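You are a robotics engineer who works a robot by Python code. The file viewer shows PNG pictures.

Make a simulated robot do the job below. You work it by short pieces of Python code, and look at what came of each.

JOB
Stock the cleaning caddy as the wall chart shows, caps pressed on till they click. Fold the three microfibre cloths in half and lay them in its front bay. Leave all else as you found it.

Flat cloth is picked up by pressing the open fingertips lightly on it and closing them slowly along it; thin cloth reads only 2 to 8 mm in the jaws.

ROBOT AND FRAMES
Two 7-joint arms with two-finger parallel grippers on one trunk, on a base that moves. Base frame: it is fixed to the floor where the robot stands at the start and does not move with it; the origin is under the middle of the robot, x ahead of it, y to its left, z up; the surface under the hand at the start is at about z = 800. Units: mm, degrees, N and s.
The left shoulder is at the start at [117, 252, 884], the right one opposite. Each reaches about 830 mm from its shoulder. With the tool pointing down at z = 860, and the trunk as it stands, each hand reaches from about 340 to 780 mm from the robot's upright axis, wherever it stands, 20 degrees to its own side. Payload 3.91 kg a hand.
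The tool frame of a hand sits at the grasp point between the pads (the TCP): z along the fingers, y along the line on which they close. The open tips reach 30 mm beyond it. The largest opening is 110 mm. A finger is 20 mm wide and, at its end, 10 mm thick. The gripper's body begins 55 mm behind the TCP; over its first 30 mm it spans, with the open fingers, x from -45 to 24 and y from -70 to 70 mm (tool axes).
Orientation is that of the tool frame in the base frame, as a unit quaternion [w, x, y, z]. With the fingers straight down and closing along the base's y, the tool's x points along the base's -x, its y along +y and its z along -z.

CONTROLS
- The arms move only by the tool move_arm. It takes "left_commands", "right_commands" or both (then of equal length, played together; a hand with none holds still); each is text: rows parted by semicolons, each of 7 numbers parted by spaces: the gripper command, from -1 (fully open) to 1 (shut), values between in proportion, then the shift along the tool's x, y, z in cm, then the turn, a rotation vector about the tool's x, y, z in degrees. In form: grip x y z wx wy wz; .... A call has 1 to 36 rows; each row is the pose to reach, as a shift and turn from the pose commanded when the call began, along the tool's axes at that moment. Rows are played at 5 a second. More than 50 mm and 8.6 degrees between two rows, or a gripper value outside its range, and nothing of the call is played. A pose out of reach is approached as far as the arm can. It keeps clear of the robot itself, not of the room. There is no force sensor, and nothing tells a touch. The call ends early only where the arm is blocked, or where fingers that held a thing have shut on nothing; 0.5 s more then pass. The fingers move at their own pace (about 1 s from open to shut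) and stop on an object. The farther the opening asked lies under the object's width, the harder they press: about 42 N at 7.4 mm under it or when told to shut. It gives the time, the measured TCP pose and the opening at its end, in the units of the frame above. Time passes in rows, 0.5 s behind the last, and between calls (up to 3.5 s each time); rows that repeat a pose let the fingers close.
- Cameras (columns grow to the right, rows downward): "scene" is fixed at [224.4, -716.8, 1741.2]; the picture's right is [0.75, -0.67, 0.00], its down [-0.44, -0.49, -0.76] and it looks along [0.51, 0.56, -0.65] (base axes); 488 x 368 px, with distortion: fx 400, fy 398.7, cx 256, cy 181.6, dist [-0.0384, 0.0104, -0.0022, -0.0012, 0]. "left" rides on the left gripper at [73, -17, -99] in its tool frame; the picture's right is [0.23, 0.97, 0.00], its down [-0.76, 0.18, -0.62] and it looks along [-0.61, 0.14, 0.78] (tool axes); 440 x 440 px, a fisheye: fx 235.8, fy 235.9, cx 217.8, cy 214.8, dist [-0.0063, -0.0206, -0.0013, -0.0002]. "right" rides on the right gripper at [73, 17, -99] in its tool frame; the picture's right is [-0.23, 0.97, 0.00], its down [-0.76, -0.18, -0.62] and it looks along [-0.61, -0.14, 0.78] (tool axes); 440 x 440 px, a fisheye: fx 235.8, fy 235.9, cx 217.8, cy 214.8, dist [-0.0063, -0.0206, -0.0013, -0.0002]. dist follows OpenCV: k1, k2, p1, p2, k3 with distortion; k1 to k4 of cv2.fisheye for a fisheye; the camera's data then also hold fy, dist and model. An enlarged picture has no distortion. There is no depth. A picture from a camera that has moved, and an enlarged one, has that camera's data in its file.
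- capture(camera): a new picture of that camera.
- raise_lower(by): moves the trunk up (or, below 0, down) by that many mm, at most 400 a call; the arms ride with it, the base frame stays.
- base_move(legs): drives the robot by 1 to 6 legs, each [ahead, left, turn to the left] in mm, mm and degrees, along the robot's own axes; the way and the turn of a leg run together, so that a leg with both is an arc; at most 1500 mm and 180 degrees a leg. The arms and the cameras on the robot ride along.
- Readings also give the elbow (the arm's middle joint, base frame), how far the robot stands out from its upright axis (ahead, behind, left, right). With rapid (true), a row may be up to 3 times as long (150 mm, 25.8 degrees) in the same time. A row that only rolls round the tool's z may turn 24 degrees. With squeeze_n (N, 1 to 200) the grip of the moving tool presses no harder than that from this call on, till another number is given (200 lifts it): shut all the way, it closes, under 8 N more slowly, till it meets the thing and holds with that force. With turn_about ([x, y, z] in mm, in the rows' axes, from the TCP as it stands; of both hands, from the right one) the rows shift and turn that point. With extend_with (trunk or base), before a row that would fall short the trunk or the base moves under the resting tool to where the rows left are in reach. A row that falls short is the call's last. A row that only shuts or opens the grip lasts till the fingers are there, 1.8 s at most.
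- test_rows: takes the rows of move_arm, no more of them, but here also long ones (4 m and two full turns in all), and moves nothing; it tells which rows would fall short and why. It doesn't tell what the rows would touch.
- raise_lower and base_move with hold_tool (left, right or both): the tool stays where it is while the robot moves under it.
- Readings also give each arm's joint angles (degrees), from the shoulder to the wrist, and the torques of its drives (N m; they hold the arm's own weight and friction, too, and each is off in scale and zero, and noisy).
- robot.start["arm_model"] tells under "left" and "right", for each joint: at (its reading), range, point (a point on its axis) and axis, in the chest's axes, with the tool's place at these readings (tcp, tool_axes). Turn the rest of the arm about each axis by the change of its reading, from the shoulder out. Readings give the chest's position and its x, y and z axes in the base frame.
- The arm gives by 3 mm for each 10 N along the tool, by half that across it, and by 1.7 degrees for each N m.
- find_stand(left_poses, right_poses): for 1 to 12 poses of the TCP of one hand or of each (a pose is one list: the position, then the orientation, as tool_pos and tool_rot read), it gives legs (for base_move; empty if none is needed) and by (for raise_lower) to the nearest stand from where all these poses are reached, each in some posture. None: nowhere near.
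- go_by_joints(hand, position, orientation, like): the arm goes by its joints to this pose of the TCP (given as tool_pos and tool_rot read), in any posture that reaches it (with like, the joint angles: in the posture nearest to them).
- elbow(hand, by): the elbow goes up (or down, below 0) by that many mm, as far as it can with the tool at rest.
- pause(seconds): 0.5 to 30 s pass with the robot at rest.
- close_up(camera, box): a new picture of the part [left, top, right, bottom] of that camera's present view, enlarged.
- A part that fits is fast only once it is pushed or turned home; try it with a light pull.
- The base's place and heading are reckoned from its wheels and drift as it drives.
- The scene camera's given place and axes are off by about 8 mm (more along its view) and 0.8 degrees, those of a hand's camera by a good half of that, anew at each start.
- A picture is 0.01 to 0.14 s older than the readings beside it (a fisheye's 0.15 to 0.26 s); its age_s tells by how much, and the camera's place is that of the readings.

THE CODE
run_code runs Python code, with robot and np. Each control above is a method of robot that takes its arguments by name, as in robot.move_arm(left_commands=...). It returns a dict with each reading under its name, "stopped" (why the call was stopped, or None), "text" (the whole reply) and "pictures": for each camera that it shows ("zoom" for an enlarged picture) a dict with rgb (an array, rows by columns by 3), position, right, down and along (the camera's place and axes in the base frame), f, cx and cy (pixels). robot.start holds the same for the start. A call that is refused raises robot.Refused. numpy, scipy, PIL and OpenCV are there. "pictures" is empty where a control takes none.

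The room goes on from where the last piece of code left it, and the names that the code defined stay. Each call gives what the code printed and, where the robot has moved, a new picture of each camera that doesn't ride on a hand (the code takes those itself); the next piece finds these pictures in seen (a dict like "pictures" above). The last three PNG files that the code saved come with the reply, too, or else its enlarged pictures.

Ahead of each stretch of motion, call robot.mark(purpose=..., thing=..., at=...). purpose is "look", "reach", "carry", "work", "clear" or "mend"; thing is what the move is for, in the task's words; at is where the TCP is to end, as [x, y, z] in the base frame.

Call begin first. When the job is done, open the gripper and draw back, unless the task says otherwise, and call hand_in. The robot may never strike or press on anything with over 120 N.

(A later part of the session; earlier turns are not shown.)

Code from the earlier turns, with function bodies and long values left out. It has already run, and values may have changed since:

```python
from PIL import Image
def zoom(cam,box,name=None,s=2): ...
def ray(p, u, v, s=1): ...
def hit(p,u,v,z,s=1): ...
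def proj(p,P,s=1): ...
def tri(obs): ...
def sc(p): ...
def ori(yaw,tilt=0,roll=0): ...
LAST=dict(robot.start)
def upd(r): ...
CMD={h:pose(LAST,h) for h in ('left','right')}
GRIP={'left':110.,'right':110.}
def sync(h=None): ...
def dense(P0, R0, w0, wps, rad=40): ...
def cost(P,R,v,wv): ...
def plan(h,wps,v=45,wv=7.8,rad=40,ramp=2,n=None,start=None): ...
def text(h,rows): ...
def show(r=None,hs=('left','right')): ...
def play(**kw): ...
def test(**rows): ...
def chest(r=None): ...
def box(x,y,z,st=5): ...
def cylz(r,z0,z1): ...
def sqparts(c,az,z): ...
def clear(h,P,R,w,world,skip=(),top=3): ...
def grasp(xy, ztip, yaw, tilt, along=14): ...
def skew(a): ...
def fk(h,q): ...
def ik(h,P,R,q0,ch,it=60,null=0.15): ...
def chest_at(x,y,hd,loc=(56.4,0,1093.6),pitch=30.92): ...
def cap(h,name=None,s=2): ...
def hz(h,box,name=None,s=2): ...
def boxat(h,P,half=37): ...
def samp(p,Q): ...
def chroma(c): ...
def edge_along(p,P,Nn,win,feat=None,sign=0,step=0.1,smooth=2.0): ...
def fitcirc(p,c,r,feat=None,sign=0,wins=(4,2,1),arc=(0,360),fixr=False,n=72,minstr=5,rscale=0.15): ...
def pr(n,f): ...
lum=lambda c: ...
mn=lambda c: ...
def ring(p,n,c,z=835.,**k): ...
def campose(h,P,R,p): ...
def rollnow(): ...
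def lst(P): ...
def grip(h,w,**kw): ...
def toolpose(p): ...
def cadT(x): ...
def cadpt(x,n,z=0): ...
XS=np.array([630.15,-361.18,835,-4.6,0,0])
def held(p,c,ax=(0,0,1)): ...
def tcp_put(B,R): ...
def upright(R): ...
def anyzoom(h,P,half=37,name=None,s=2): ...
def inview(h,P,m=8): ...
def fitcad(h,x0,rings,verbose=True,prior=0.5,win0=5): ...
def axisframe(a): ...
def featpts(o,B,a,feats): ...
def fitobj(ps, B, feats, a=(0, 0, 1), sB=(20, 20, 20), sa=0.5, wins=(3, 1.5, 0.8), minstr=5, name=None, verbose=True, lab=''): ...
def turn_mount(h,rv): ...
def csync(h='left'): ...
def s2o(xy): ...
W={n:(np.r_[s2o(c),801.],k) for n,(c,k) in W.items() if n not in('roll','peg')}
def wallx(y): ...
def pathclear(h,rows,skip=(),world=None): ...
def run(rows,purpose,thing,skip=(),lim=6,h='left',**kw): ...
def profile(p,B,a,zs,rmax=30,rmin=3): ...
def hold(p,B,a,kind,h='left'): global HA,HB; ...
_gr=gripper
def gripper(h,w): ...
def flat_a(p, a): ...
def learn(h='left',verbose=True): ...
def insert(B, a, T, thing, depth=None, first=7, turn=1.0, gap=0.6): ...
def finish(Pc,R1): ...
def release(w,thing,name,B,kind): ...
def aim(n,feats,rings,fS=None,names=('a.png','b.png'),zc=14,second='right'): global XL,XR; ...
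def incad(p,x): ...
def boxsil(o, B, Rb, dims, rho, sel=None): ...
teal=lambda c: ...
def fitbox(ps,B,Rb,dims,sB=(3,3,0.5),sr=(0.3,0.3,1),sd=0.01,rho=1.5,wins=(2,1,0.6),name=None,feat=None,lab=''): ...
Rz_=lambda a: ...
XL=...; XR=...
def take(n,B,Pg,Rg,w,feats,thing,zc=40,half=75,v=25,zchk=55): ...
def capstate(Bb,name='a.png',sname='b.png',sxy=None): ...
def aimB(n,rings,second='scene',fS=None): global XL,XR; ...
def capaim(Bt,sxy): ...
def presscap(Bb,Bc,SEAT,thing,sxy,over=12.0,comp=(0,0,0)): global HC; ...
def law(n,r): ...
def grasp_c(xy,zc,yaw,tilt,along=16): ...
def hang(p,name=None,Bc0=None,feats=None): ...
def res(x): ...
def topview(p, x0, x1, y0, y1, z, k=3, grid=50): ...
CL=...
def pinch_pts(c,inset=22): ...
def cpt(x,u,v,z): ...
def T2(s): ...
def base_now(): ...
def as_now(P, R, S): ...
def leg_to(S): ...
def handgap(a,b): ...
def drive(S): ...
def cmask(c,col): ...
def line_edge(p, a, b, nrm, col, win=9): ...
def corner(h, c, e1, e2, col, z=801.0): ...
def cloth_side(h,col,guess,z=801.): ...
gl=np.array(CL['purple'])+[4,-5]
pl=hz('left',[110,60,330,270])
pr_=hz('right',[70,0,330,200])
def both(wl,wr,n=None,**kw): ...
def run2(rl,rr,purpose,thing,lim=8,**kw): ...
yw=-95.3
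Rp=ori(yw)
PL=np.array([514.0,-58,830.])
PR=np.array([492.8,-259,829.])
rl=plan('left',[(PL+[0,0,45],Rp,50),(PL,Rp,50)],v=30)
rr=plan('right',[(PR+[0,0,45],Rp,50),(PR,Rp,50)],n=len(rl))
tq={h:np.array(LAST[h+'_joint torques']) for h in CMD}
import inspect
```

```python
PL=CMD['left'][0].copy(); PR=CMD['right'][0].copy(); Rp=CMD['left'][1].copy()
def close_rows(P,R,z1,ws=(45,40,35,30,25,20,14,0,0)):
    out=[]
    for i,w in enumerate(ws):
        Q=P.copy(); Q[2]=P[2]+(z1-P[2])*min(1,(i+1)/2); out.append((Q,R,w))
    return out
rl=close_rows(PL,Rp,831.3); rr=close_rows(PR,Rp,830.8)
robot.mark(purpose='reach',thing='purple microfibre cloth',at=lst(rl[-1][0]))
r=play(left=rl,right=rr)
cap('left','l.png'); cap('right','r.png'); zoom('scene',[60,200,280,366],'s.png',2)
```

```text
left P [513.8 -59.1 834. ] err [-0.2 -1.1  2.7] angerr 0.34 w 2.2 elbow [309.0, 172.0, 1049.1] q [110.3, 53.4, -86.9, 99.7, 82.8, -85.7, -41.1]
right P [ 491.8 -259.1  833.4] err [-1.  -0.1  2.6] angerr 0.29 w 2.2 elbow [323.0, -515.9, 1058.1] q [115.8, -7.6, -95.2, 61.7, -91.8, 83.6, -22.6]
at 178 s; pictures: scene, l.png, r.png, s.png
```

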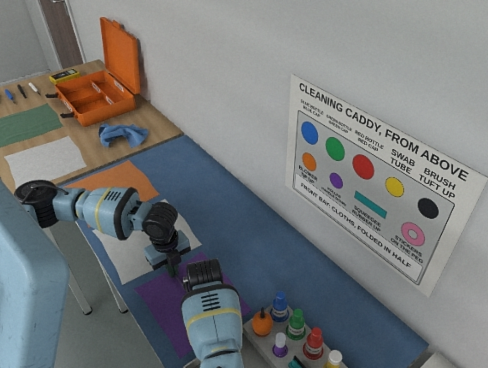

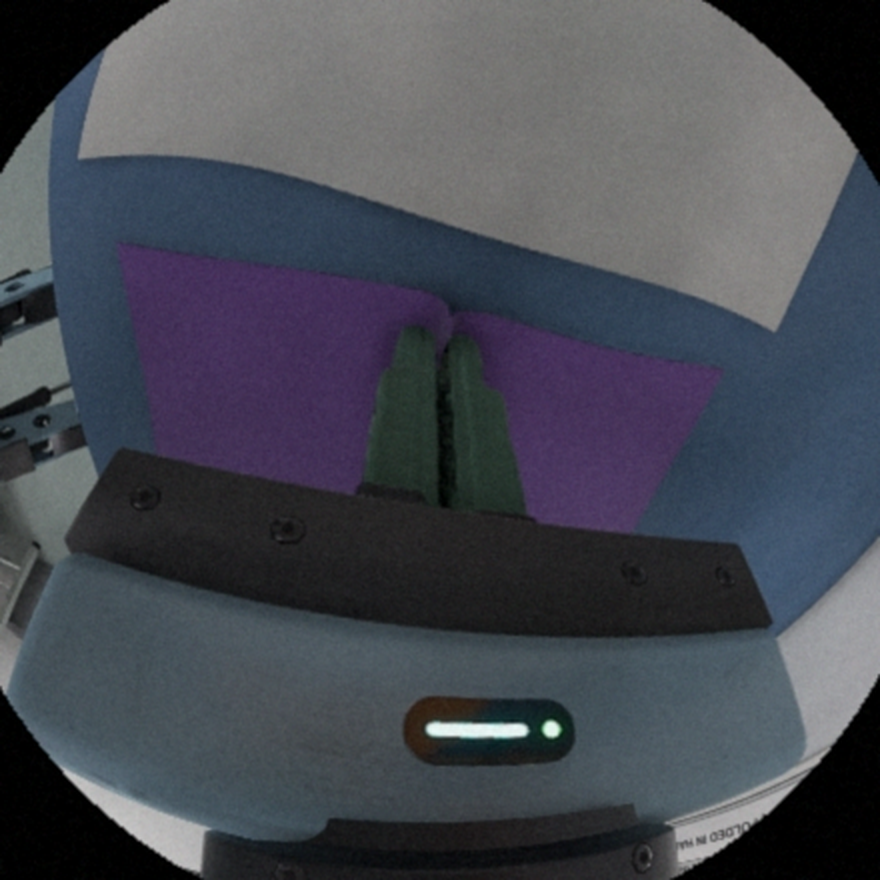

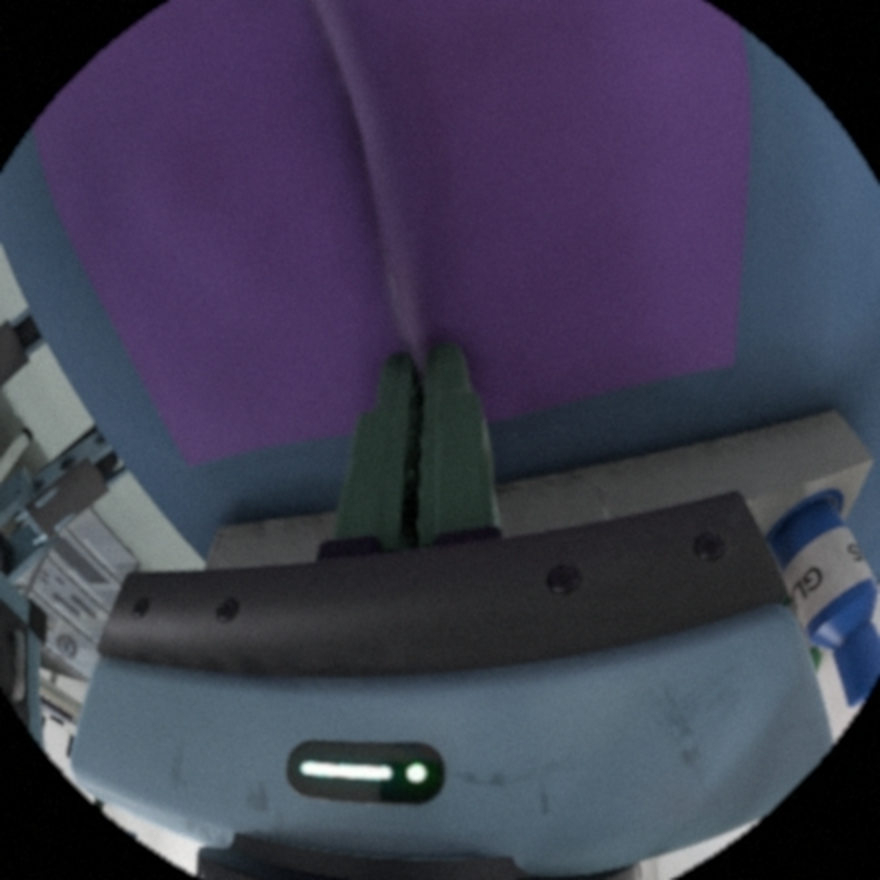

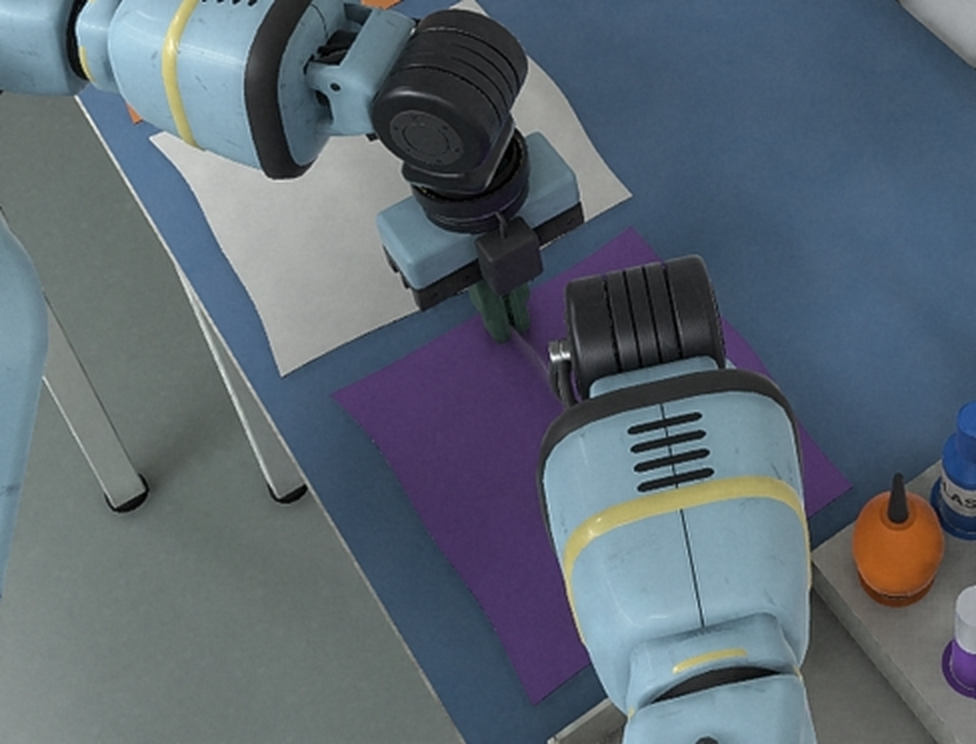

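```python
dl=np.array([-8,0,0.]); 
rl,rr=both([(np.r_[PL[:2],900],Rp,0),(np.r_[PL[:2],995]+dl,Rp,0)],[(np.r_[PR[:2],899.5],Rp,0),(np.r_[PR[:2],994.5]+dl,Rp,0)],v=22)
r=run2(rl,rr,'work','purple microfibre cloth')
cap('left','l.png'); cap('right','r.png'); zoom('scene',[60,170,320,366],'s.png',2)
```

```text
12 rows; every row is in reach | clear ([(336, 'wall', 'body', 0)], [(58, 'blower', 'body', 0), (94, 'blueB', 'body', 0)])
left P [505.4 -59.3 995.5] err [-0.6 -1.3  0.5] angerr 0.16 w 2.2 elbow [312.1, 170.0, 1115.0] q [126.6, 53.1, -81.1, 100.1, 95.9, -102.8, -39.6]
right P [ 484.2 -260.3  994.5] err [-0.6 -1.3  0. ] angerr 0.23 w 2.2 elbow [320.0, -518.1, 1144.0] q [130.5, -7.1, -86.1, 62.8, -82.3, 96.7, -21.8]
at 182 s; pictures: scene, l.png, r.png, s.png
```

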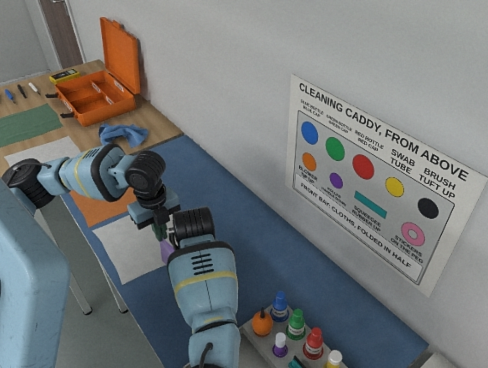

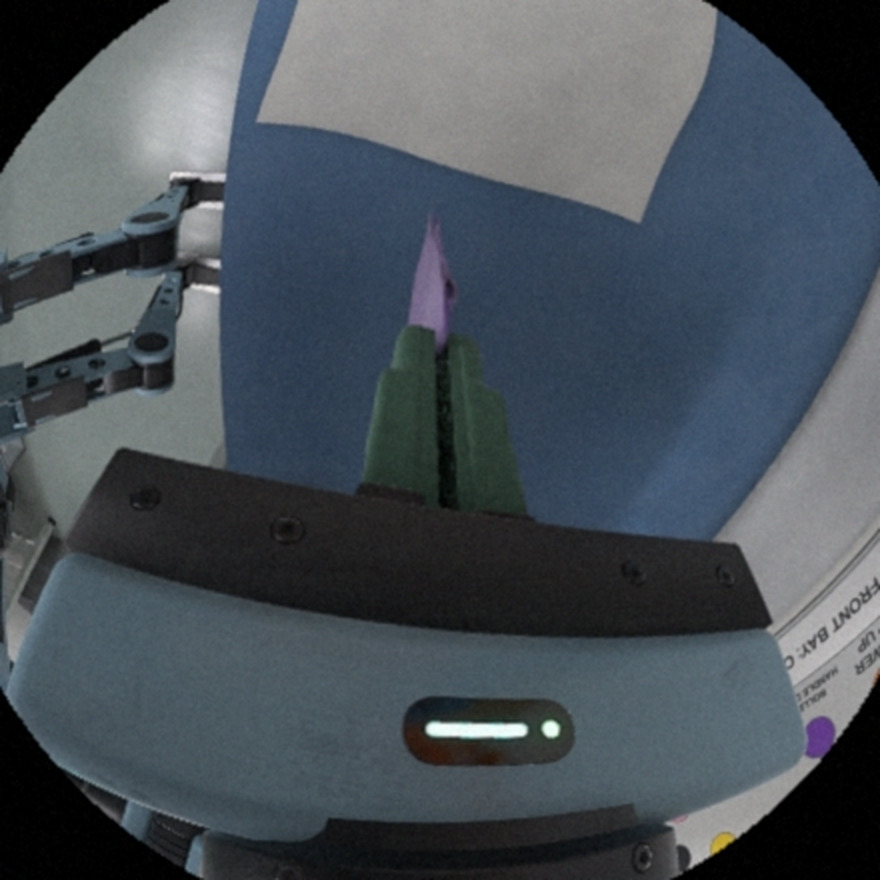

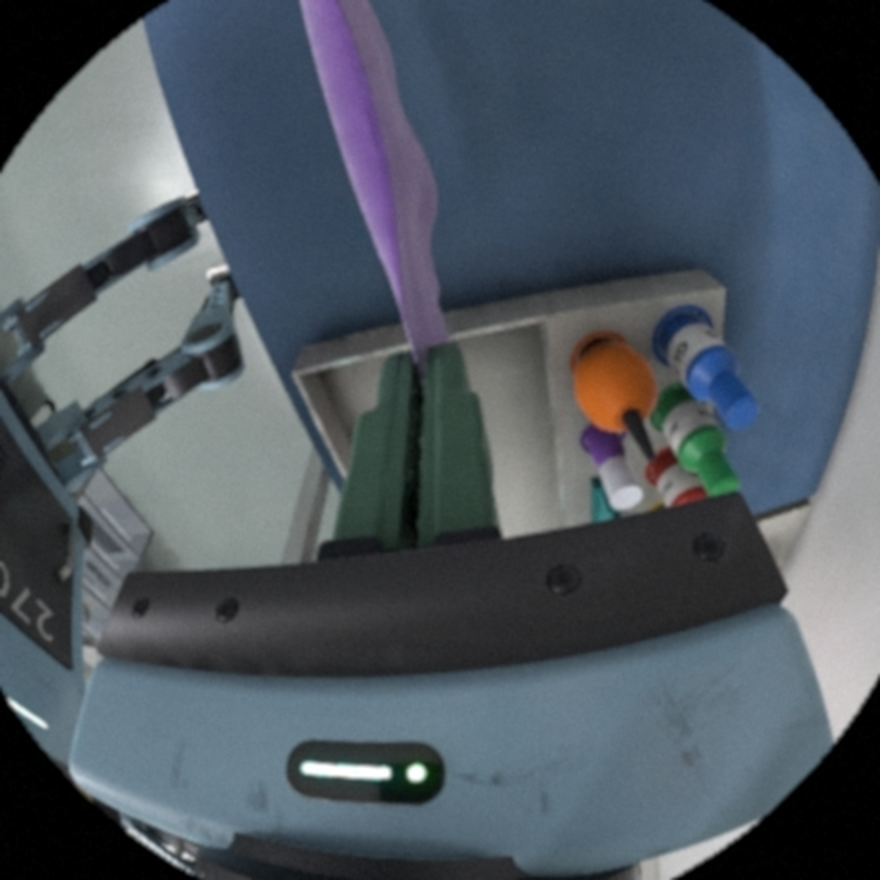

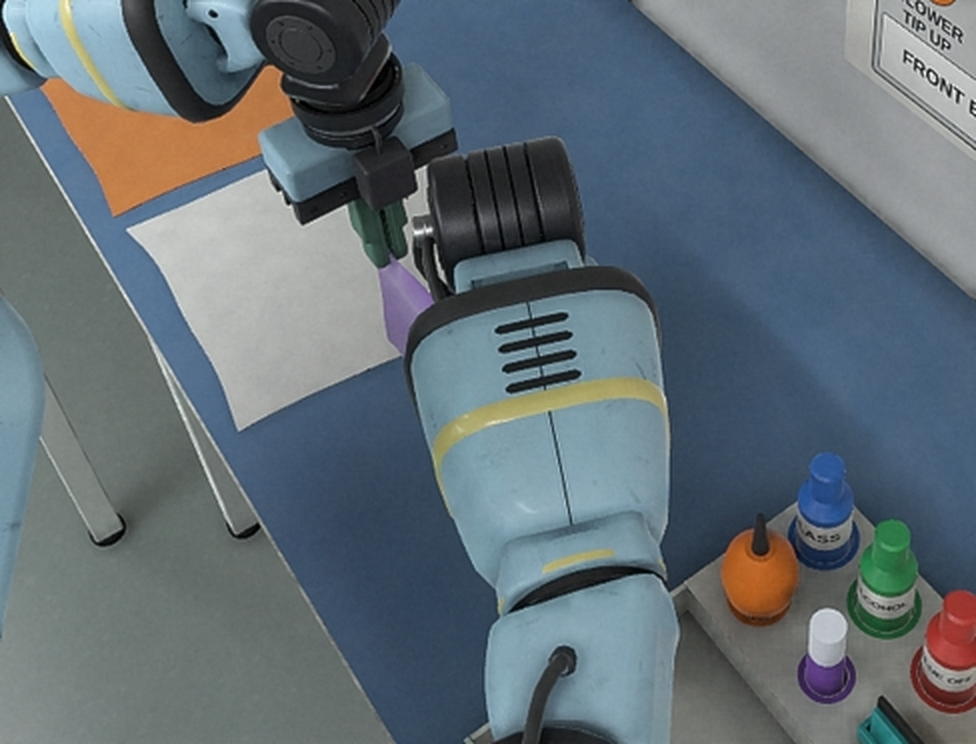

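```python
zl=hz('left',[170,90,270,190],'zl.png'); zr=hz('right',[100,0,300,200],'zr.png'); zr2=hz('right',[130,110,380,290],'zr2.png')
```

```text
at 182 s; pictures: zl.png, zr.png, zr2.png
```

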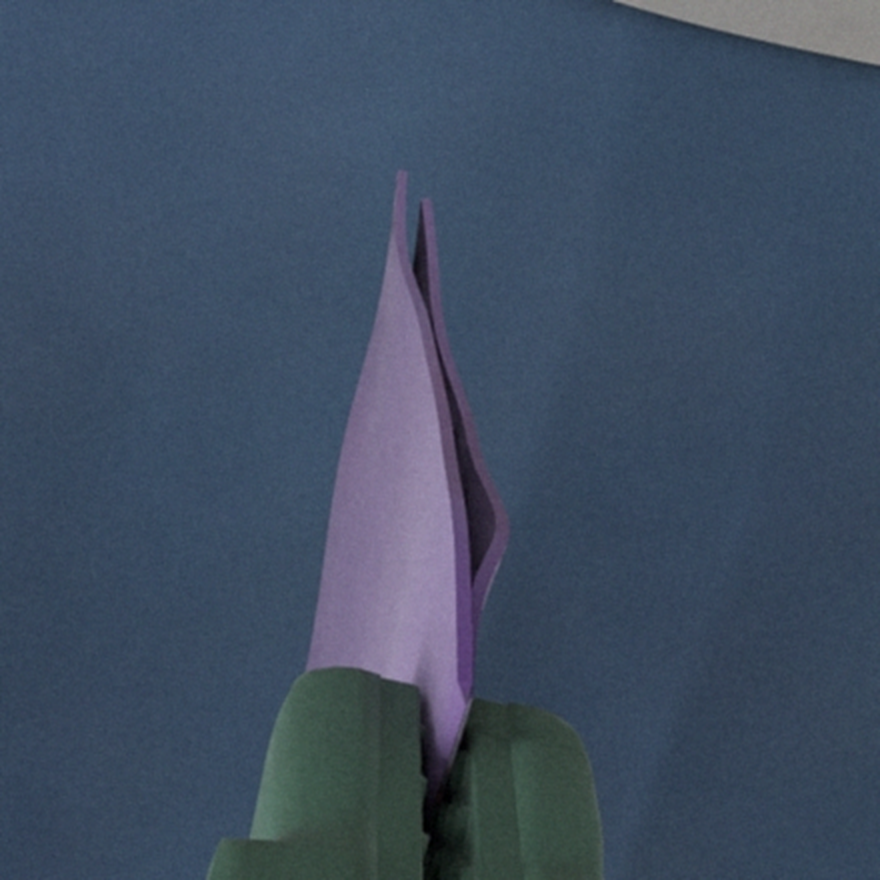

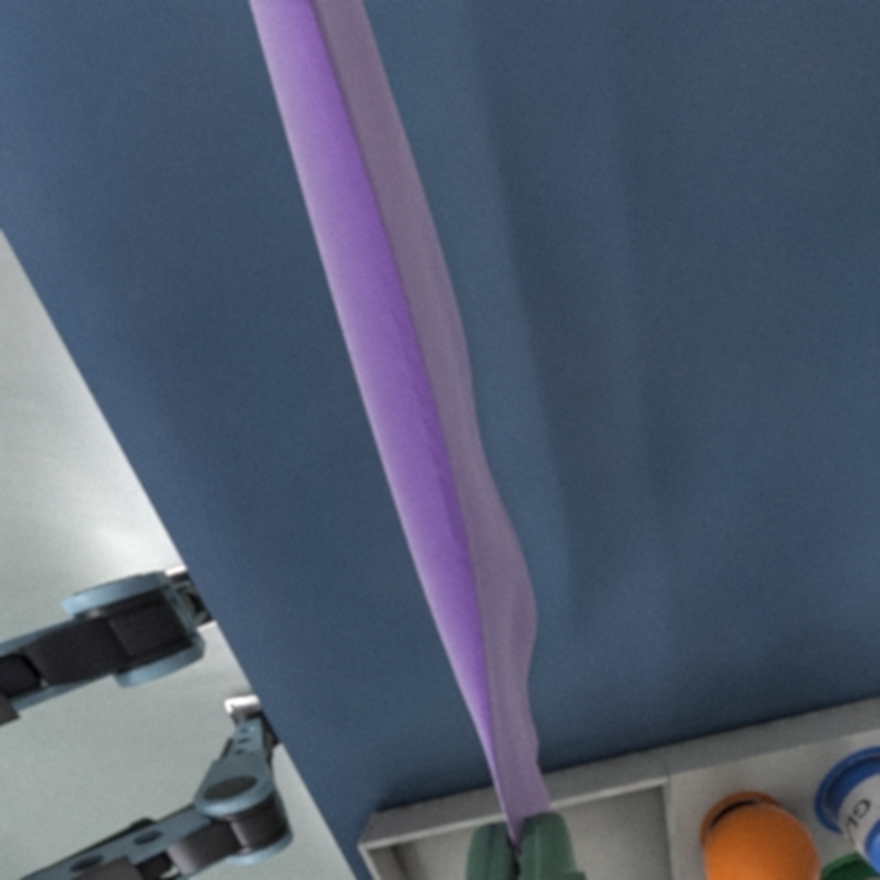

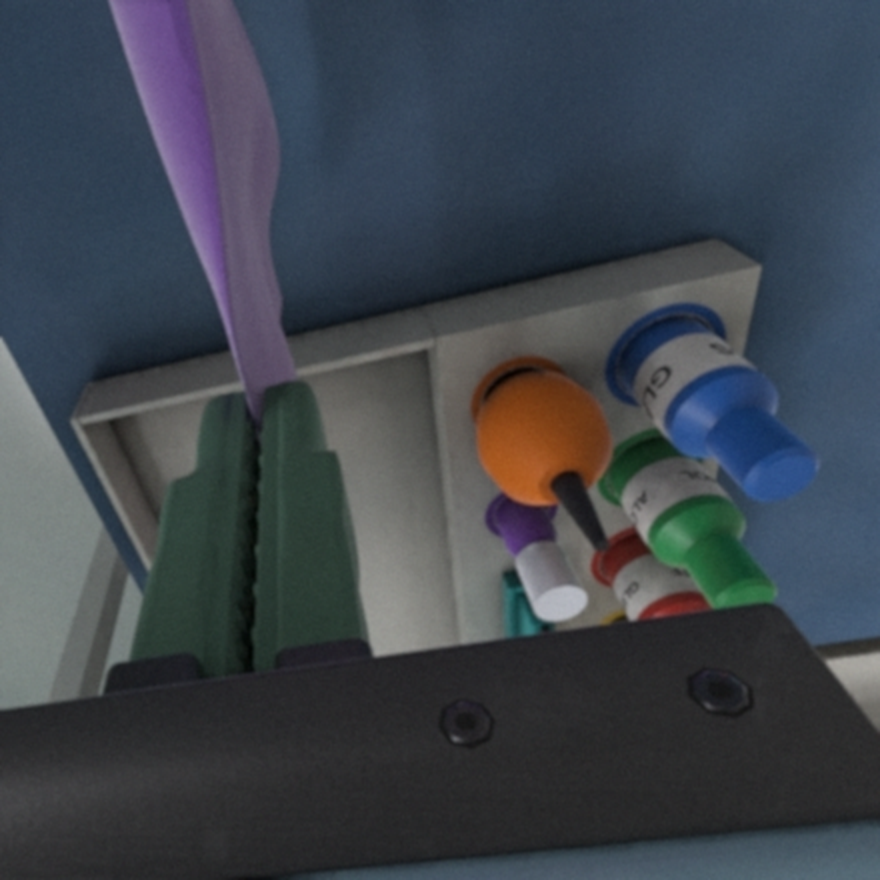

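```python
o,Rc=cadT(XS)
for nm,(u,v) in dict(inBL=(428,347),inFL=(82,424),outFL=(70,420),back2=(461,640),outBL=(762,265),front2=(150,570)).items():
    P=hit(zr2,u,v,836,2); print(nm,P,Rc.T@(P-o))
# hanging corners in the left picture: assume plane of cloth = tool x-z plane
Pl,Rl=zl['P'],zl['R']
for nm,(u,v) in dict(c1=(402,172),c2=(426,200),fold=(465,690)).items():
    oo,d=ray(zl,u,v,2); ol=Rl.T@(oo-Pl); dl_=Rl.T@d
    for x in (-22,-18):
        t=(x-ol[0])/dl_[0]; print(nm,x,ol+t*dl_)
Pr,Rr=zr['P'],zr['R']
for nm,(u,v) in dict(a=(255,0),b=(315,0),c=(362,0),d=(470,380),e=(535,610),f=(538,760),g=(370,430),h=(425,380)).items():
    oo,d=ray(zr,u,v,2); ol=Rr.T@(oo-Pr); dl_=Rr.T@d
    print(nm,[np.round(ol+(z-ol[2])/dl_[2]*dl_,1).tolist() for z in (20,35,60,135)])
print(XS,XL,XR); print(W)
```

```text
inBL [ 532.2 -318.1  836. ] [-101.1   35.1    1. ]
inFL [ 376.7 -307.   836. ] [-257.    33.7    1. ]
outFL [ 372.6 -303.5  836. ] [-261.4   36.9    1. ]
back2 [ 517.7 -510.4  836. ] [-100.2 -157.8    1. ]
outBL [ 659.1 -324.   836. ] [25.8 39.4  1. ]
front2 [ 366.4 -400.9  836. ] [-259.7  -60.7    1. ]
c1 -22 [-22.    3.  383.1]
c1 -18 [-18.    2.2 362.1]
c2 -22 [-22.    8.9 359. ]
c2 -18 [-18.    7.8 339.1]
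fold -22 [-22.   11.5  99.4]
fold -18 [-18.   10.3  90.8]
a [[123.3, -1.9, 20.0], [129.5, -4.8, 35.0], [139.9, -9.7, 60.0], [170.9, -24.4, 135.0]]
b [[121.7, 4.8, 20.0], [127.7, 2.7, 35.0], [137.8, -0.8, 60.0], [167.8, -11.1, 135.0]]
c [[120.5, 10.0, 20.0], [126.4, 8.6, 35.0], [136.1, 6.3, 60.0], [165.4, -0.7, 135.0]]
d [[87.8, 12.7, 20.0], [89.4, 11.6, 35.0], [92.0, 9.9, 60.0], [99.8, 4.7, 135.0]]
e [[56.0, 15.2, 20.0], [53.4, 14.5, 35.0], [49.0, 13.3, 60.0], [35.9, 9.8, 135.0]]
f [[27.8, 9.4, 20.0], [21.5, 7.9, 35.0], [11.0, 5.4, 60.0], [-20.5, -1.9, 135.0]]
g [[85.9, -4.1, 20.0], [87.2, -7.3, 35.0], [89.4, -12.7, 60.0], [96.0, -28.9, 135.0]]
h [[89.3, 6.1, 20.0], [91.1, 4.3, 35.0], [94.0, 1.1, 60.0], [102.8, -8.4, 135.0]]
[ 630.1 -361.2  835.    -4.6    0.     0. ] [ 630.8 -367.2  836.2   -5.4    0.    -0.1] [ 638.7 -364.1  838.2   -5.2    0.1   -0.2]
{'roll': (array([ 550.2, -591. ,  836.4]), 'roll'), 'peg': (array([ 550.2, -591. ,  836.4]), 'peg'), 'brush': (array([ 610.3, -604.1,  807.7]), 'brush'), 'swab': (array([ 615.7, -547.4,  808.5]), 'swab'), 'sq0': (array([ 559.6, -485.3,  837. ]), 'sqpart'), 'sq1': (array([ 558.5, -497.3,  837. ]), 'sqpart'), 'sq2': (array([ 557.4, -509.2,  837. ]), 'sqpart'), 'sq3': (array([ 556.2, -521.2,  837. ]), 'sqpart'), 'sq4': (array([ 555.1, -533.1,  837. ]), 'sqpart'), 'roller': (array([ 565.4, -435.3,  807.8]), 'roller'), 'redB': (array([ 619.3, -486. ,  805.7]), 'capped'), 'greenB': (array([ 625.4, -426.3,  805.6]), 'capped'), 'blower': (array([ 571.5, -368.5,  807.6]), 'blower'), 'blueB': (array([ 630.8, -367.2,  806.2]), 'capped')}
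at 182 s; pictures: none, as the robot has not moved
```

```python
for nm,(u,v) in dict(c1=(402,172),c2=(426,200),fold=(465,690),mid=(505,530),side=(310,660)).items():
    oo,d=ray(zl,u,v,2); ol=Rl.T@(oo-Pl); dl_=Rl.T@d
    print(nm,[np.round(ol+(x-ol[0])/dl_[0]*dl_,1).tolist() for x in (28,25,22,18,14)])
s1=sc(zoom('scene',[140,215,200,275],'s.png'))
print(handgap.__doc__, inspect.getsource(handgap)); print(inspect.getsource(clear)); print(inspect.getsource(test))
```

```text
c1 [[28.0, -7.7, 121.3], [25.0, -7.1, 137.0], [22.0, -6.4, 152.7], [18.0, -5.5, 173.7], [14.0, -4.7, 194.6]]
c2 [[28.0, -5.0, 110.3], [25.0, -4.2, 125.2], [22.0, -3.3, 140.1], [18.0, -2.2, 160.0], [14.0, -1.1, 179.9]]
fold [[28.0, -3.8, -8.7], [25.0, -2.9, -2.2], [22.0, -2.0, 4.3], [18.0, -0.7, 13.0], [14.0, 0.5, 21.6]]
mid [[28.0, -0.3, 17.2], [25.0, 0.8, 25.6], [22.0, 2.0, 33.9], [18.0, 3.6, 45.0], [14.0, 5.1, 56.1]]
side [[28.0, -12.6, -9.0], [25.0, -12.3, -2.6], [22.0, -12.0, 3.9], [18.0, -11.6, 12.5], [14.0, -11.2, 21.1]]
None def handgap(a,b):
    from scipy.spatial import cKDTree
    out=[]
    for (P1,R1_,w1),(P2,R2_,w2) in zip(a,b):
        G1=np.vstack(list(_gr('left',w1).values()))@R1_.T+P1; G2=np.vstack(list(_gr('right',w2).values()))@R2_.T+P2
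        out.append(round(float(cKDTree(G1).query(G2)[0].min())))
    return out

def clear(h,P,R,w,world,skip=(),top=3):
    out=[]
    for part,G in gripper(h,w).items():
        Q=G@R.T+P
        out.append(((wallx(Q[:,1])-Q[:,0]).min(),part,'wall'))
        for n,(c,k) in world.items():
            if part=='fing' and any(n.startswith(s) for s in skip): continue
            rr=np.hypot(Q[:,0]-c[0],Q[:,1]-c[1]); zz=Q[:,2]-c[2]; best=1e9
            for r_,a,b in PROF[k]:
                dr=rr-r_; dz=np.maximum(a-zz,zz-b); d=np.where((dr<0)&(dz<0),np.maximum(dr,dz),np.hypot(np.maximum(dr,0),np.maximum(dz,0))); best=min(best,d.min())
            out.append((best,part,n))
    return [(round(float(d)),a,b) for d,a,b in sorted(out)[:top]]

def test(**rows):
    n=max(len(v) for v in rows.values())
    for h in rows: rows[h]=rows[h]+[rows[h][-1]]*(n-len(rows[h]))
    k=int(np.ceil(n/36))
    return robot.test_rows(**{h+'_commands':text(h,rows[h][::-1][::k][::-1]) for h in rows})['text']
at 182 s; pictures: s.png
```

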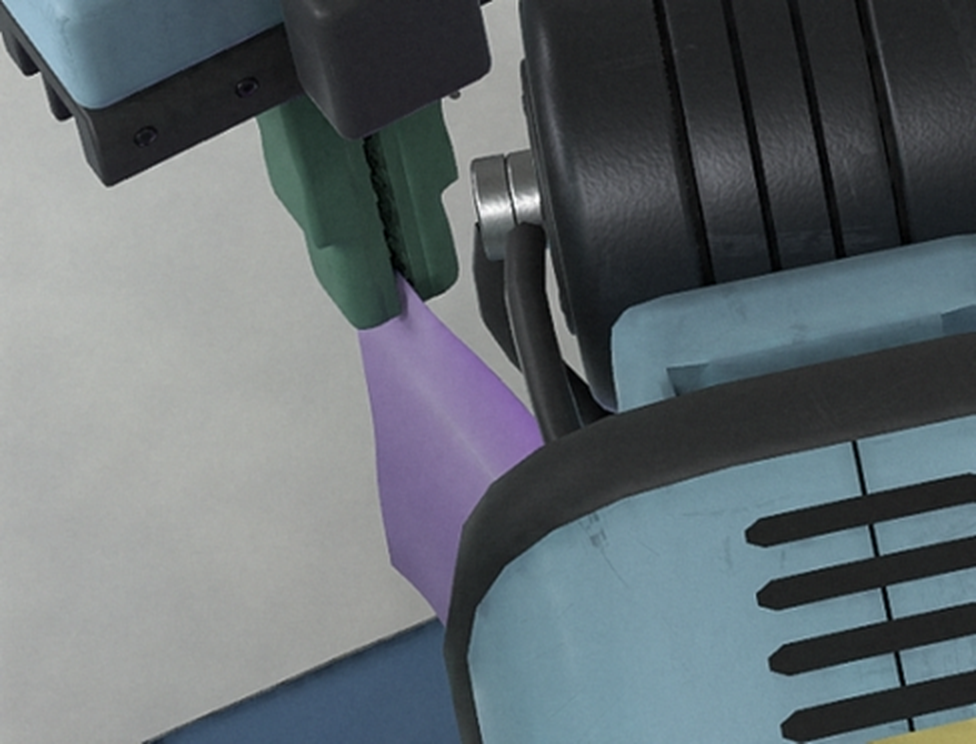

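```python
C,e=tri([ray(s1,392,568,2),ray(zl,402,172,2)])[:2]; print(C,e,Rl.T@(C-Pl))
for nm,(u,v) in dict(top=(400,272),tip=(365,330),ridge=(540,438)).items():
    oo,d=ray(s1,u,v,2); ol=Rl.T@(oo-Pl); dl_=Rl.T@d
    print(nm,[np.round(ol+(y-ol[1])/dl_[1]*dl_,1).tolist() for y in (0,-5,-11)])
print(proj(s1,[Pl+Rl@np.array(a) for a in [(-10,0,30),(-10,-11,30),(10,-11,30),(-10,11,30)]],2))
s2=sc(zoom('scene',[230,280,360,368],'s.png'))
```

```text
[500.5 -34.2 850. ] [0.0, 0.0] [ 23.4  -6.8 145.4]
top [[-9.1, 0.0, 20.5], [-24.6, -5.0, 2.9], [-43.2, -11.0, -18.2]]
tip [[22.9, 0.0, 68.3], [6.7, -5.0, 49.6], [-12.8, -11.0, 27.2]]
ridge [[-69.6, 0.0, 14.5], [-83.7, -5.0, -2.9], [-100.6, -11.0, -23.8]]
[[409.3 305.4]
 [360.9 330.6]
 [316.  271.7]
 [457.2 280.4]]
at 182 s; pictures: s.png
```

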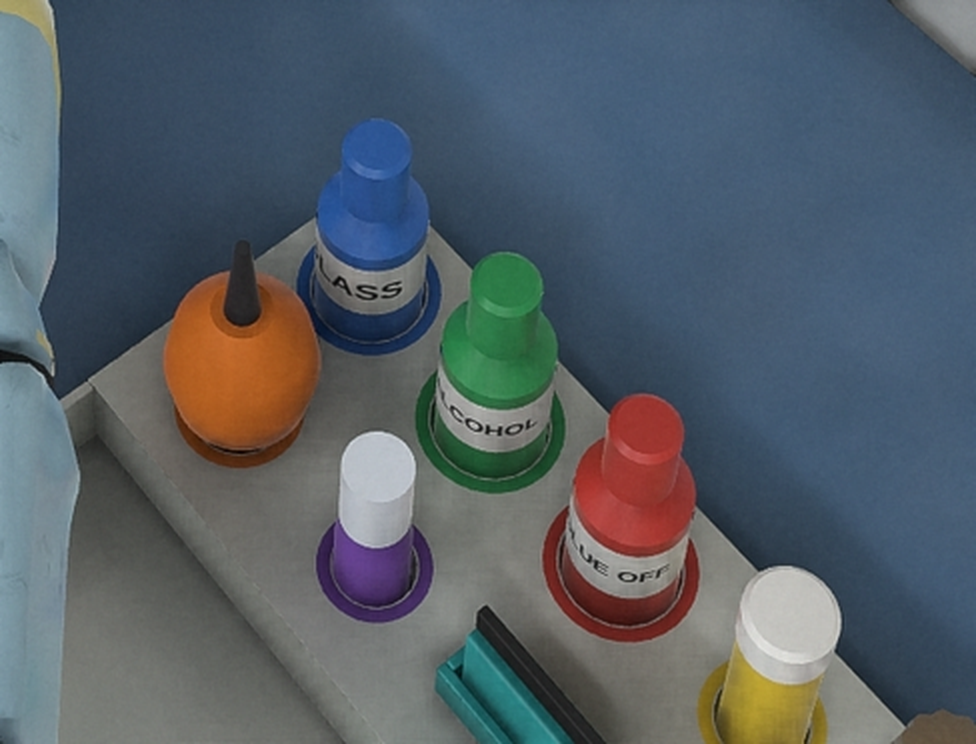

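```python
DLR=CMD['right'][0]-CMD['left'][0]; DLR[1]+=0.5; print(DLR)
OFFL=np.array([0,1.,0])
def bayL(u,z,v=-16): 
    P=cpt(XS,u,v,0)+OFFL; P[2]=z; return P
def pair(wl,d): return wl,[(P+d,R,w) for P,R,w in wl]
wl=[(np.array([505,-130,1004.]),Rp,0),(bayL(-112,1004),Rp,0),(bayL(-110,962),Rp,0)]
rl,rr=both(*pair(wl,DLR),v=36,rad=14,ramp=3)
print([lst(a[0]) for a in rl])
print(test(left=rl,right=rr))
r=run2(rl,rr,'carry','purple microfibre cloth')
cap('left','l.png'); cap('right','r.png'); zoom('scene',[170,230,350,366],'s.png',2)
```

```text
[ -21.2 -200.5   -0.5]
[[505.9, -63.8, 995.7], [505.7, -80.3, 997.8], [505.3, -107.7, 1001.2], [505.6, -140.7, 1004.0], [507.3, -173.9, 1004.0], [509.0, -207.1, 1004.0], [510.7, -240.3, 1004.0], [512.4, -273.5, 1004.0], [514.1, -306.7, 1004.0], [515.8, -339.9, 1004.0], [517.5, -366.1, 996.8], [518.5, -367.3, 976.3], [519.0, -367.3, 965.8], [519.2, -367.3, 962.4], [519.2, -367.3, 962.0]]
every row is in reach
15 rows; every row is in reach | clear ([(35, 'blower', 'fing', 14), (65, 'roller', 'fing', 13)], [(68, 'sq4', 'fing', 13), (69, 'peg', 'fing', 14)])
left P [ 518.7 -368.   962. ] err [-0.5 -0.7  0. ] angerr 0.28 w 2.2 elbow [389.0, -91.1, 1117.1] q [125.4, 5.1, -85.6, 67.7, 92.4, -96.3, -24.6]
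right P [ 497.3 -568.1  960.6] err [-0.7 -0.3 -0.9] angerr 0.20 w 2.2 elbow [253.0, -752.0, 1113.9] q [125.5, 35.8, -86.6, 85.7, -86.4, 96.7, -42.2]
at 185 s; pictures: scene, l.png, r.png, s.png
```

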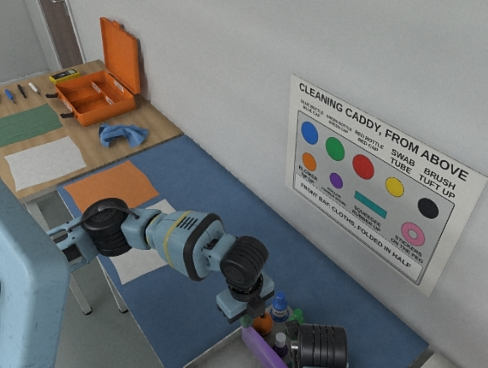

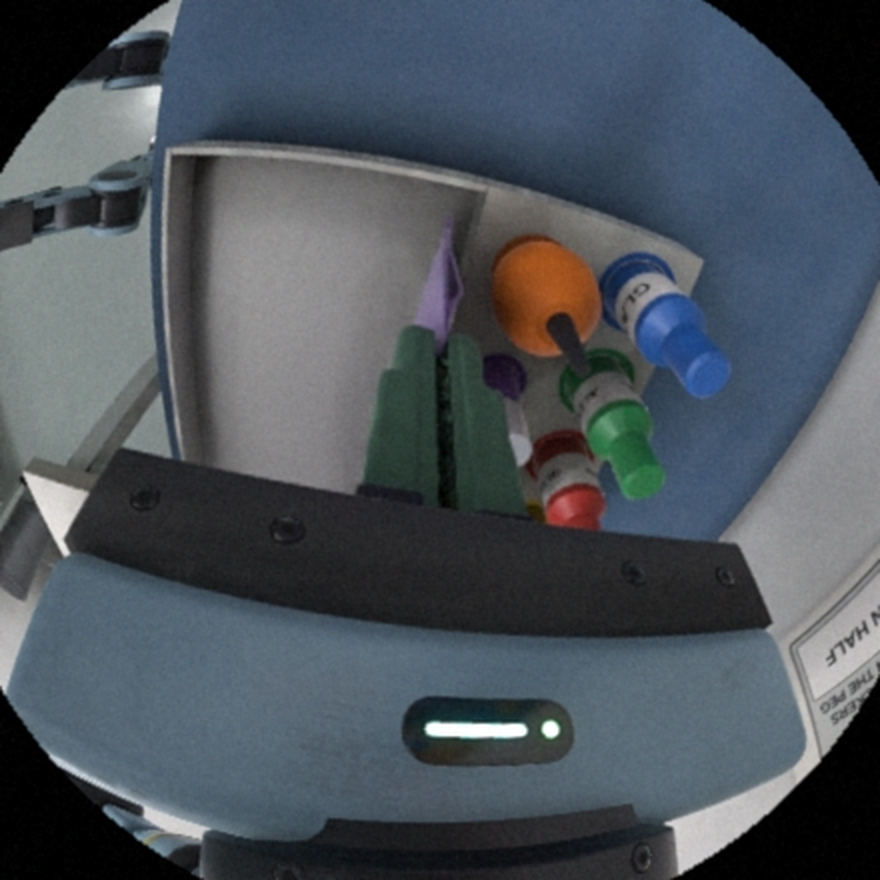

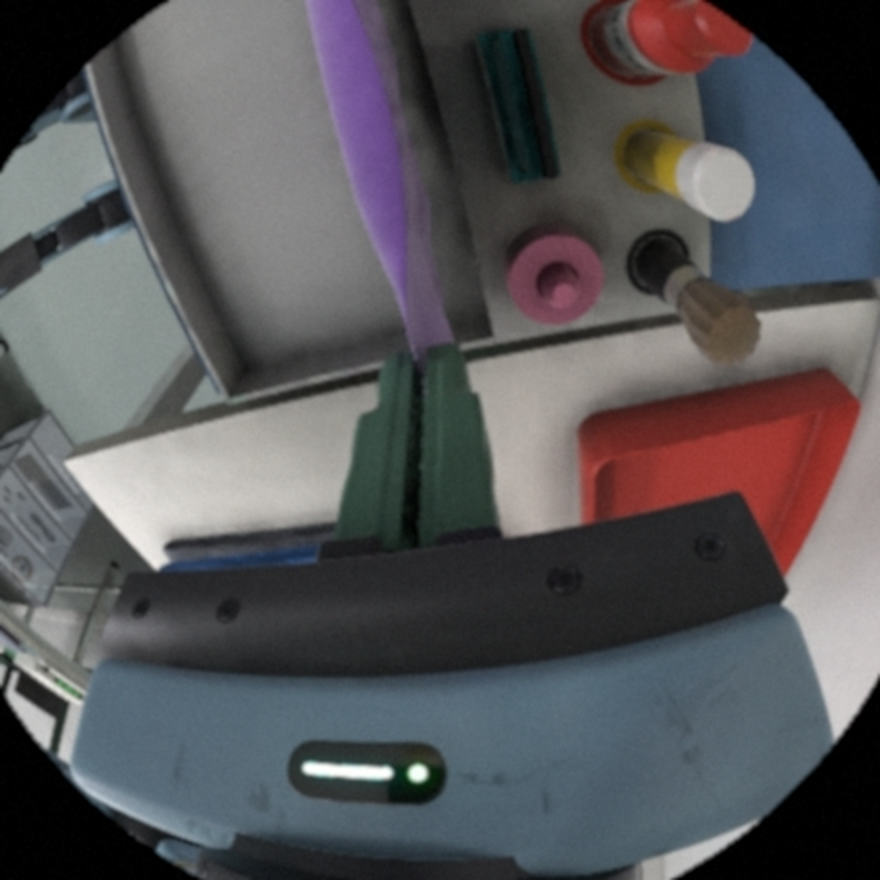

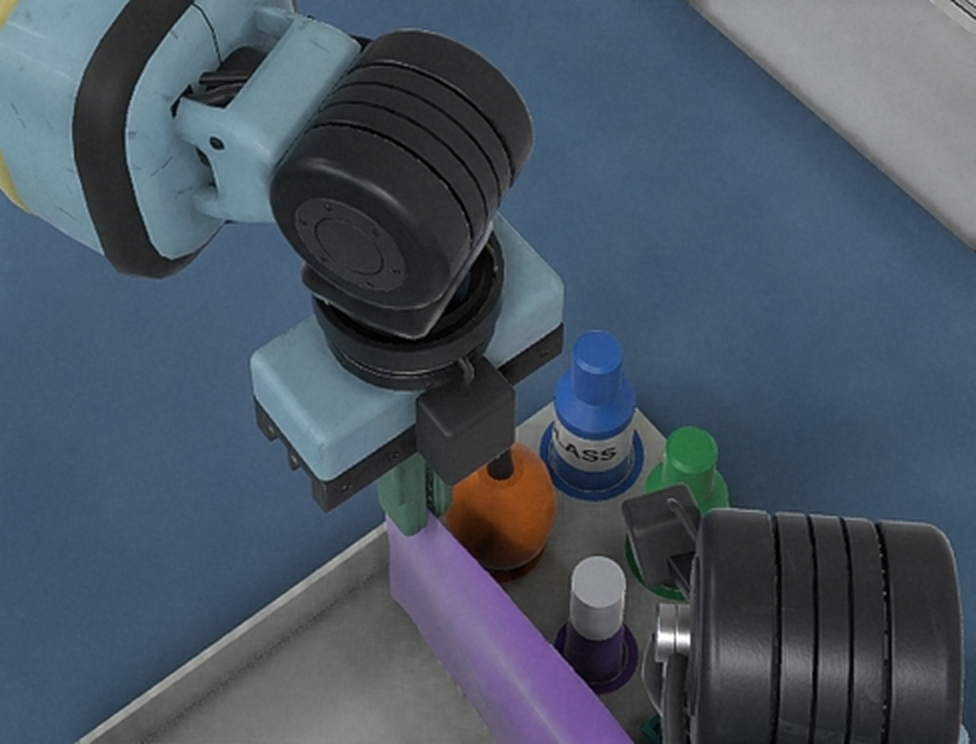

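```python
zl=hz('left',[60,40,280,260],'zl.png'); zr=hz('right',[60,40,280,260],'zr.png'); zl2=hz('left',[190,85,270,165],'zl2.png')
```

```text
at 185 s; pictures: zl.png, zr.png, zl2.png
```

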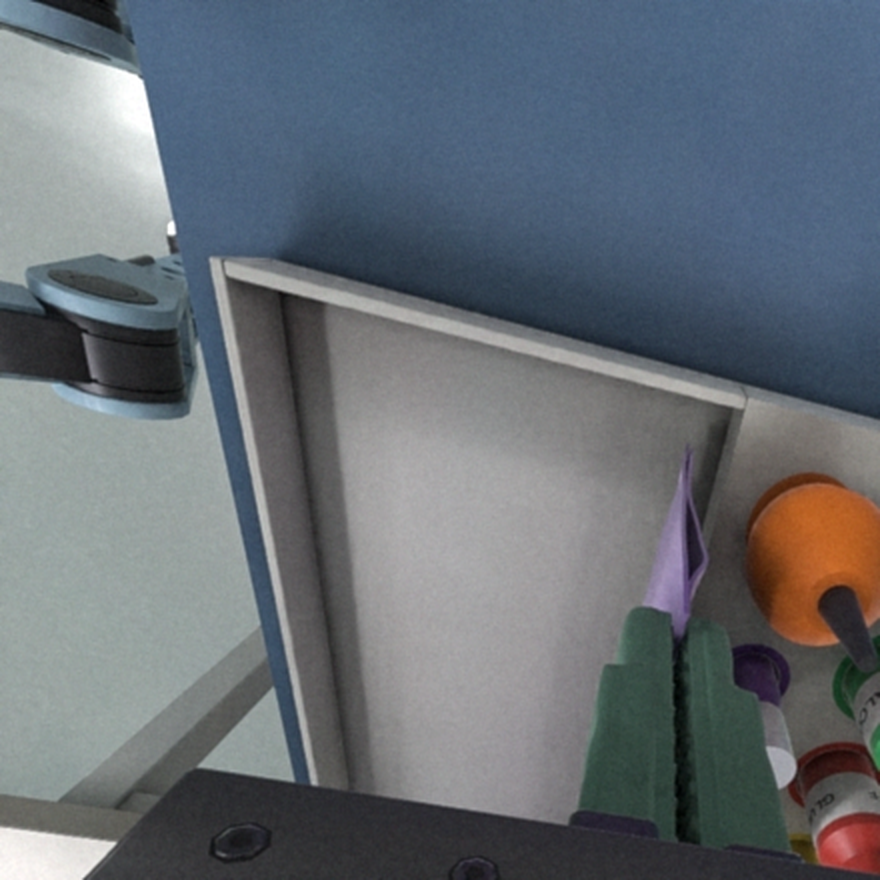

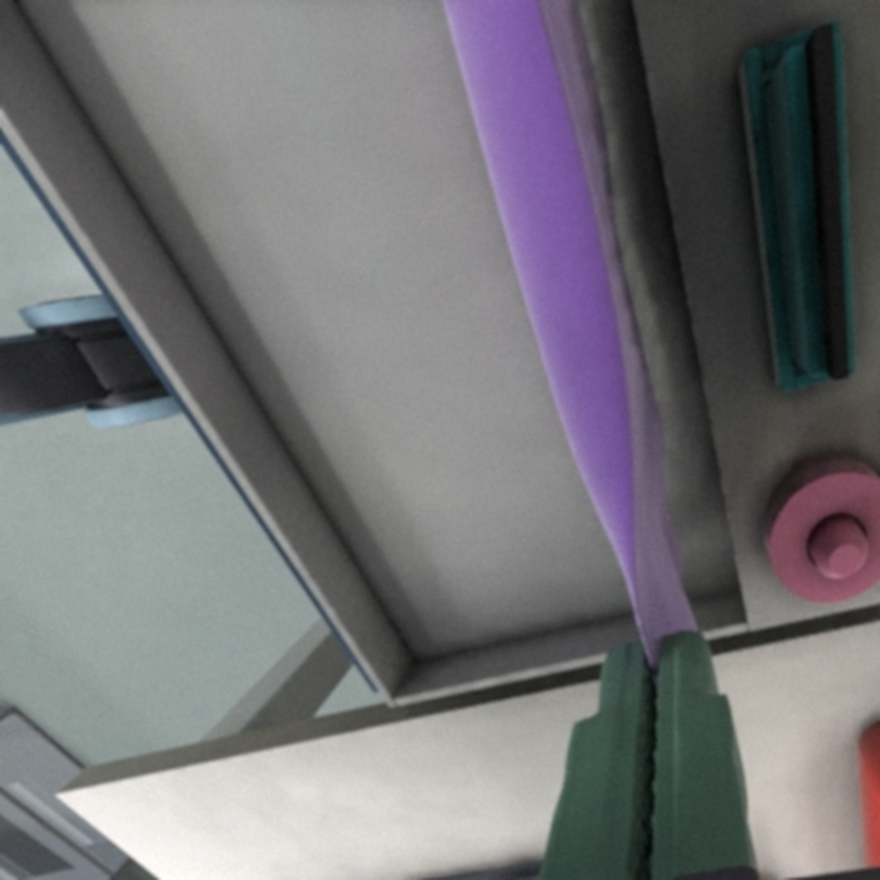

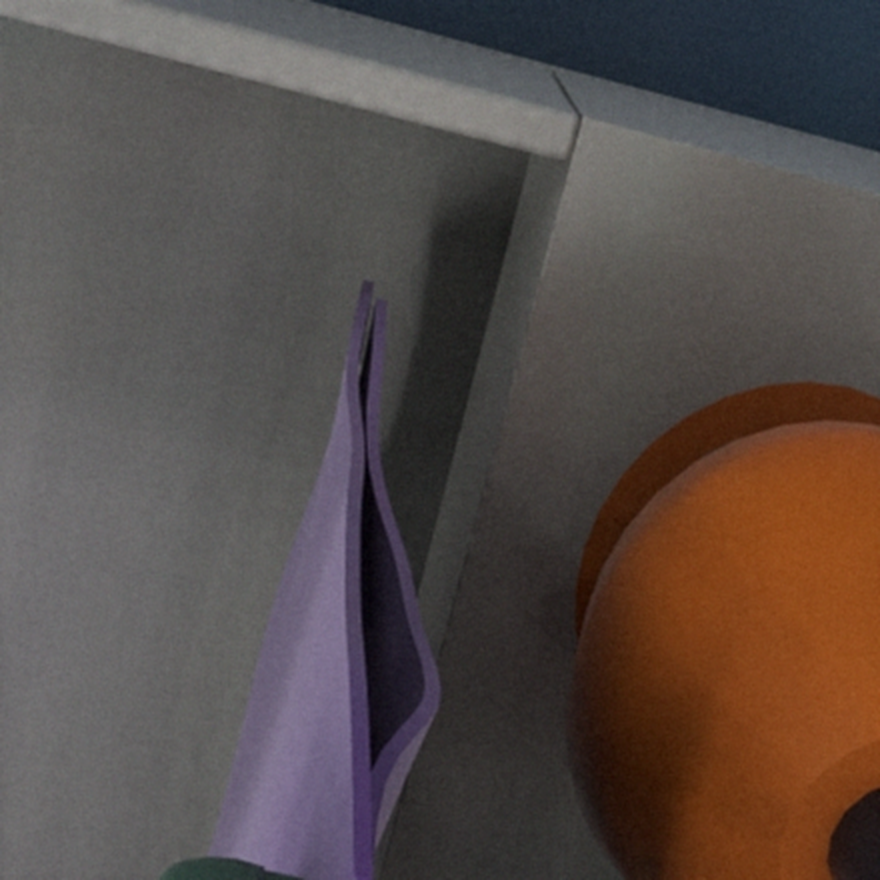

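```python
def cc(P): return Rc.T@(P-o)
for z,pts in ((zl,dict(inFL=(226,275,835.5),inBL=(742,409,835.5),f2=(318,783,835.5),floorF=(350,790,804.5),floorF2=(283,300,804.5))),(zr,dict(inFR=(394,698,835.5),inBR=(747,624,835.5),b2=(632,0,835.5),floorFR=(416,661,804.5),f2=(0,108,835.5)))):
    print(z['h'],'TCP',cc(z['P']))
    for nm,(u,v,zz) in pts.items(): print('  ',nm,cc(hit(z,u,v,zz,2)))
# floor depth from the front right corner
a=hit(zr,394,698,835.5,2); print(tri([(a,np.array([0,0,-1.])),ray(zr,416,661,2)]))
```

```text
left TCP [-111.1  -15.3  127.1]
   inFL [-255.1   27.3    0.5]
   inBL [-95.   26.8   0.5]
   f2 [-255.3 -179.2    0.5]
   floorF [-255.6 -213.   -30.5]
   floorF2 [-254.9   20.5  -30.5]
right TCP [-115.5 -216.   125.8]
   inFR [-252.8 -259.1    0.5]
   inBR [ -93.4 -259.6    0.5]
   b2 [-93.5 -91.5   0.5]
   floorFR [-253.3 -258.6  -30.5]
   f2 [-255.6  -70.     0.5]
(array([ 357.1, -598.9,  804.6]), [0.4, 0.4])
at 185 s; pictures: none, as the robot has not moved
```

```python
eu=Rc[:,0].copy(); ev=Rc[:,1].copy(); YW=-95.3
def lay_wps(h,P0,zf,yaw=YW,hend=11,send=111):
    # P0: TCP (x,y) above the touch-down line; zf: height of the surface in this hand's frame
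    out=[]
    for s,hh,ro in [(0,117,0),(9,110,0),(28,102,2),(53,82,6),(78,56,11),(99,30,16),(send,hend,20)]:
        R=ori(yaw,0,ro); tip=np.r_[P0[:2]-s*eu[:2],zf+hh]; out.append((tip-30*R[:,2],R,0))
    return out
P0L=CMD['left'][0]+4.5*eu; P0R=CMD['right'][0]+9.5*eu-0.3*ev
wl=lay_wps('left',P0L,805.5); wr=lay_wps('right',P0R,805.3)
print(wl[-1][1][:,2])
rl,rr=both(wl,wr,v=14,rad=10,ramp=2)
print([np.round(cc(a[0]+30*a[1][:,2])).tolist() for a in rl]); print([np.round(cc(a[0]+30*a[1][:,2])).tolist() for a in rr])
print(handgap(rl,rr))
for h,rows in (('left',rl),('right',rr)):
    P,R,w=rows[-1]
    for wd in (2,16,20):
        G=np.vstack(list(_gr(h,wd).values()))@R.T+P; Q=(G-o)@Rc; m=Q[:,2]<2
        print(h,wd,'lowest %.1f'%(Q[:,2].min()+835),'front-most under the rim %.1f'%Q[m,0].min())
print(test(left=rl,right=rr))
```

```text
[ 0.3 -0.  -0.9]
[[-109.0, -15.0, 94.0], [-109.0, -15.0, 85.0], [-120.0, -15.0, 78.0], [-132.0, -15.0, 73.0], [-142.0, -15.0, 65.0], [-152.0, -15.0, 57.0], [-162.0, -15.0, 49.0], [-171.0, -15.0, 40.0], [-179.0, -15.0, 31.0], [-188.0, -15.0, 21.0], [-196.0, -15.0, 12.0], [-203.0, -15.0, 2.0], [-210.0, -15.0, -7.0], [-214.0, -15.0, -14.0], [-216.0, -15.0, -17.0], [-217.0, -15.0, -18.0], [-217.0, -15.0, -18.0]]
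[[-113.0, -217.0, 94.0], [-108.0, -217.0, 86.0], [-119.0, -217.0, 78.0], [-131.0, -217.0, 73.0], [-142.0, -217.0, 66.0], [-152.0, -217.0, 58.0], [-161.0, -217.0, 49.0], [-170.0, -217.0, 40.0], [-179.0, -217.0, 31.0], [-187.0, -217.0, 21.0], [-195.0, -217.0, 12.0], [-203.0, -217.0, 2.0], [-210.0, -217.0, -8.0], [-214.0, -217.0, -14.0], [-216.0, -217.0, -18.0], [-217.0, -217.0, -19.0], [-217.0, -217.0, -19.0]]
[59, 59, 59, 59, 59, 59, 59, 59, 59, 59, 59, 59, 59, 59, 59, 59, 59]
left 2 lowest 812.7 front-most under the rim -240.6
left 16 lowest 810.3 front-most under the rim -249.0
left 20 lowest 809.7 front-most under the rim -250.8
right 2 lowest 812.5 front-most under the rim -240.7
right 16 lowest 810.1 front-most under the rim -249.0
right 20 lowest 809.5 front-most under the rim -250.9
every row is in reach
at 185 s; pictures: scene
```

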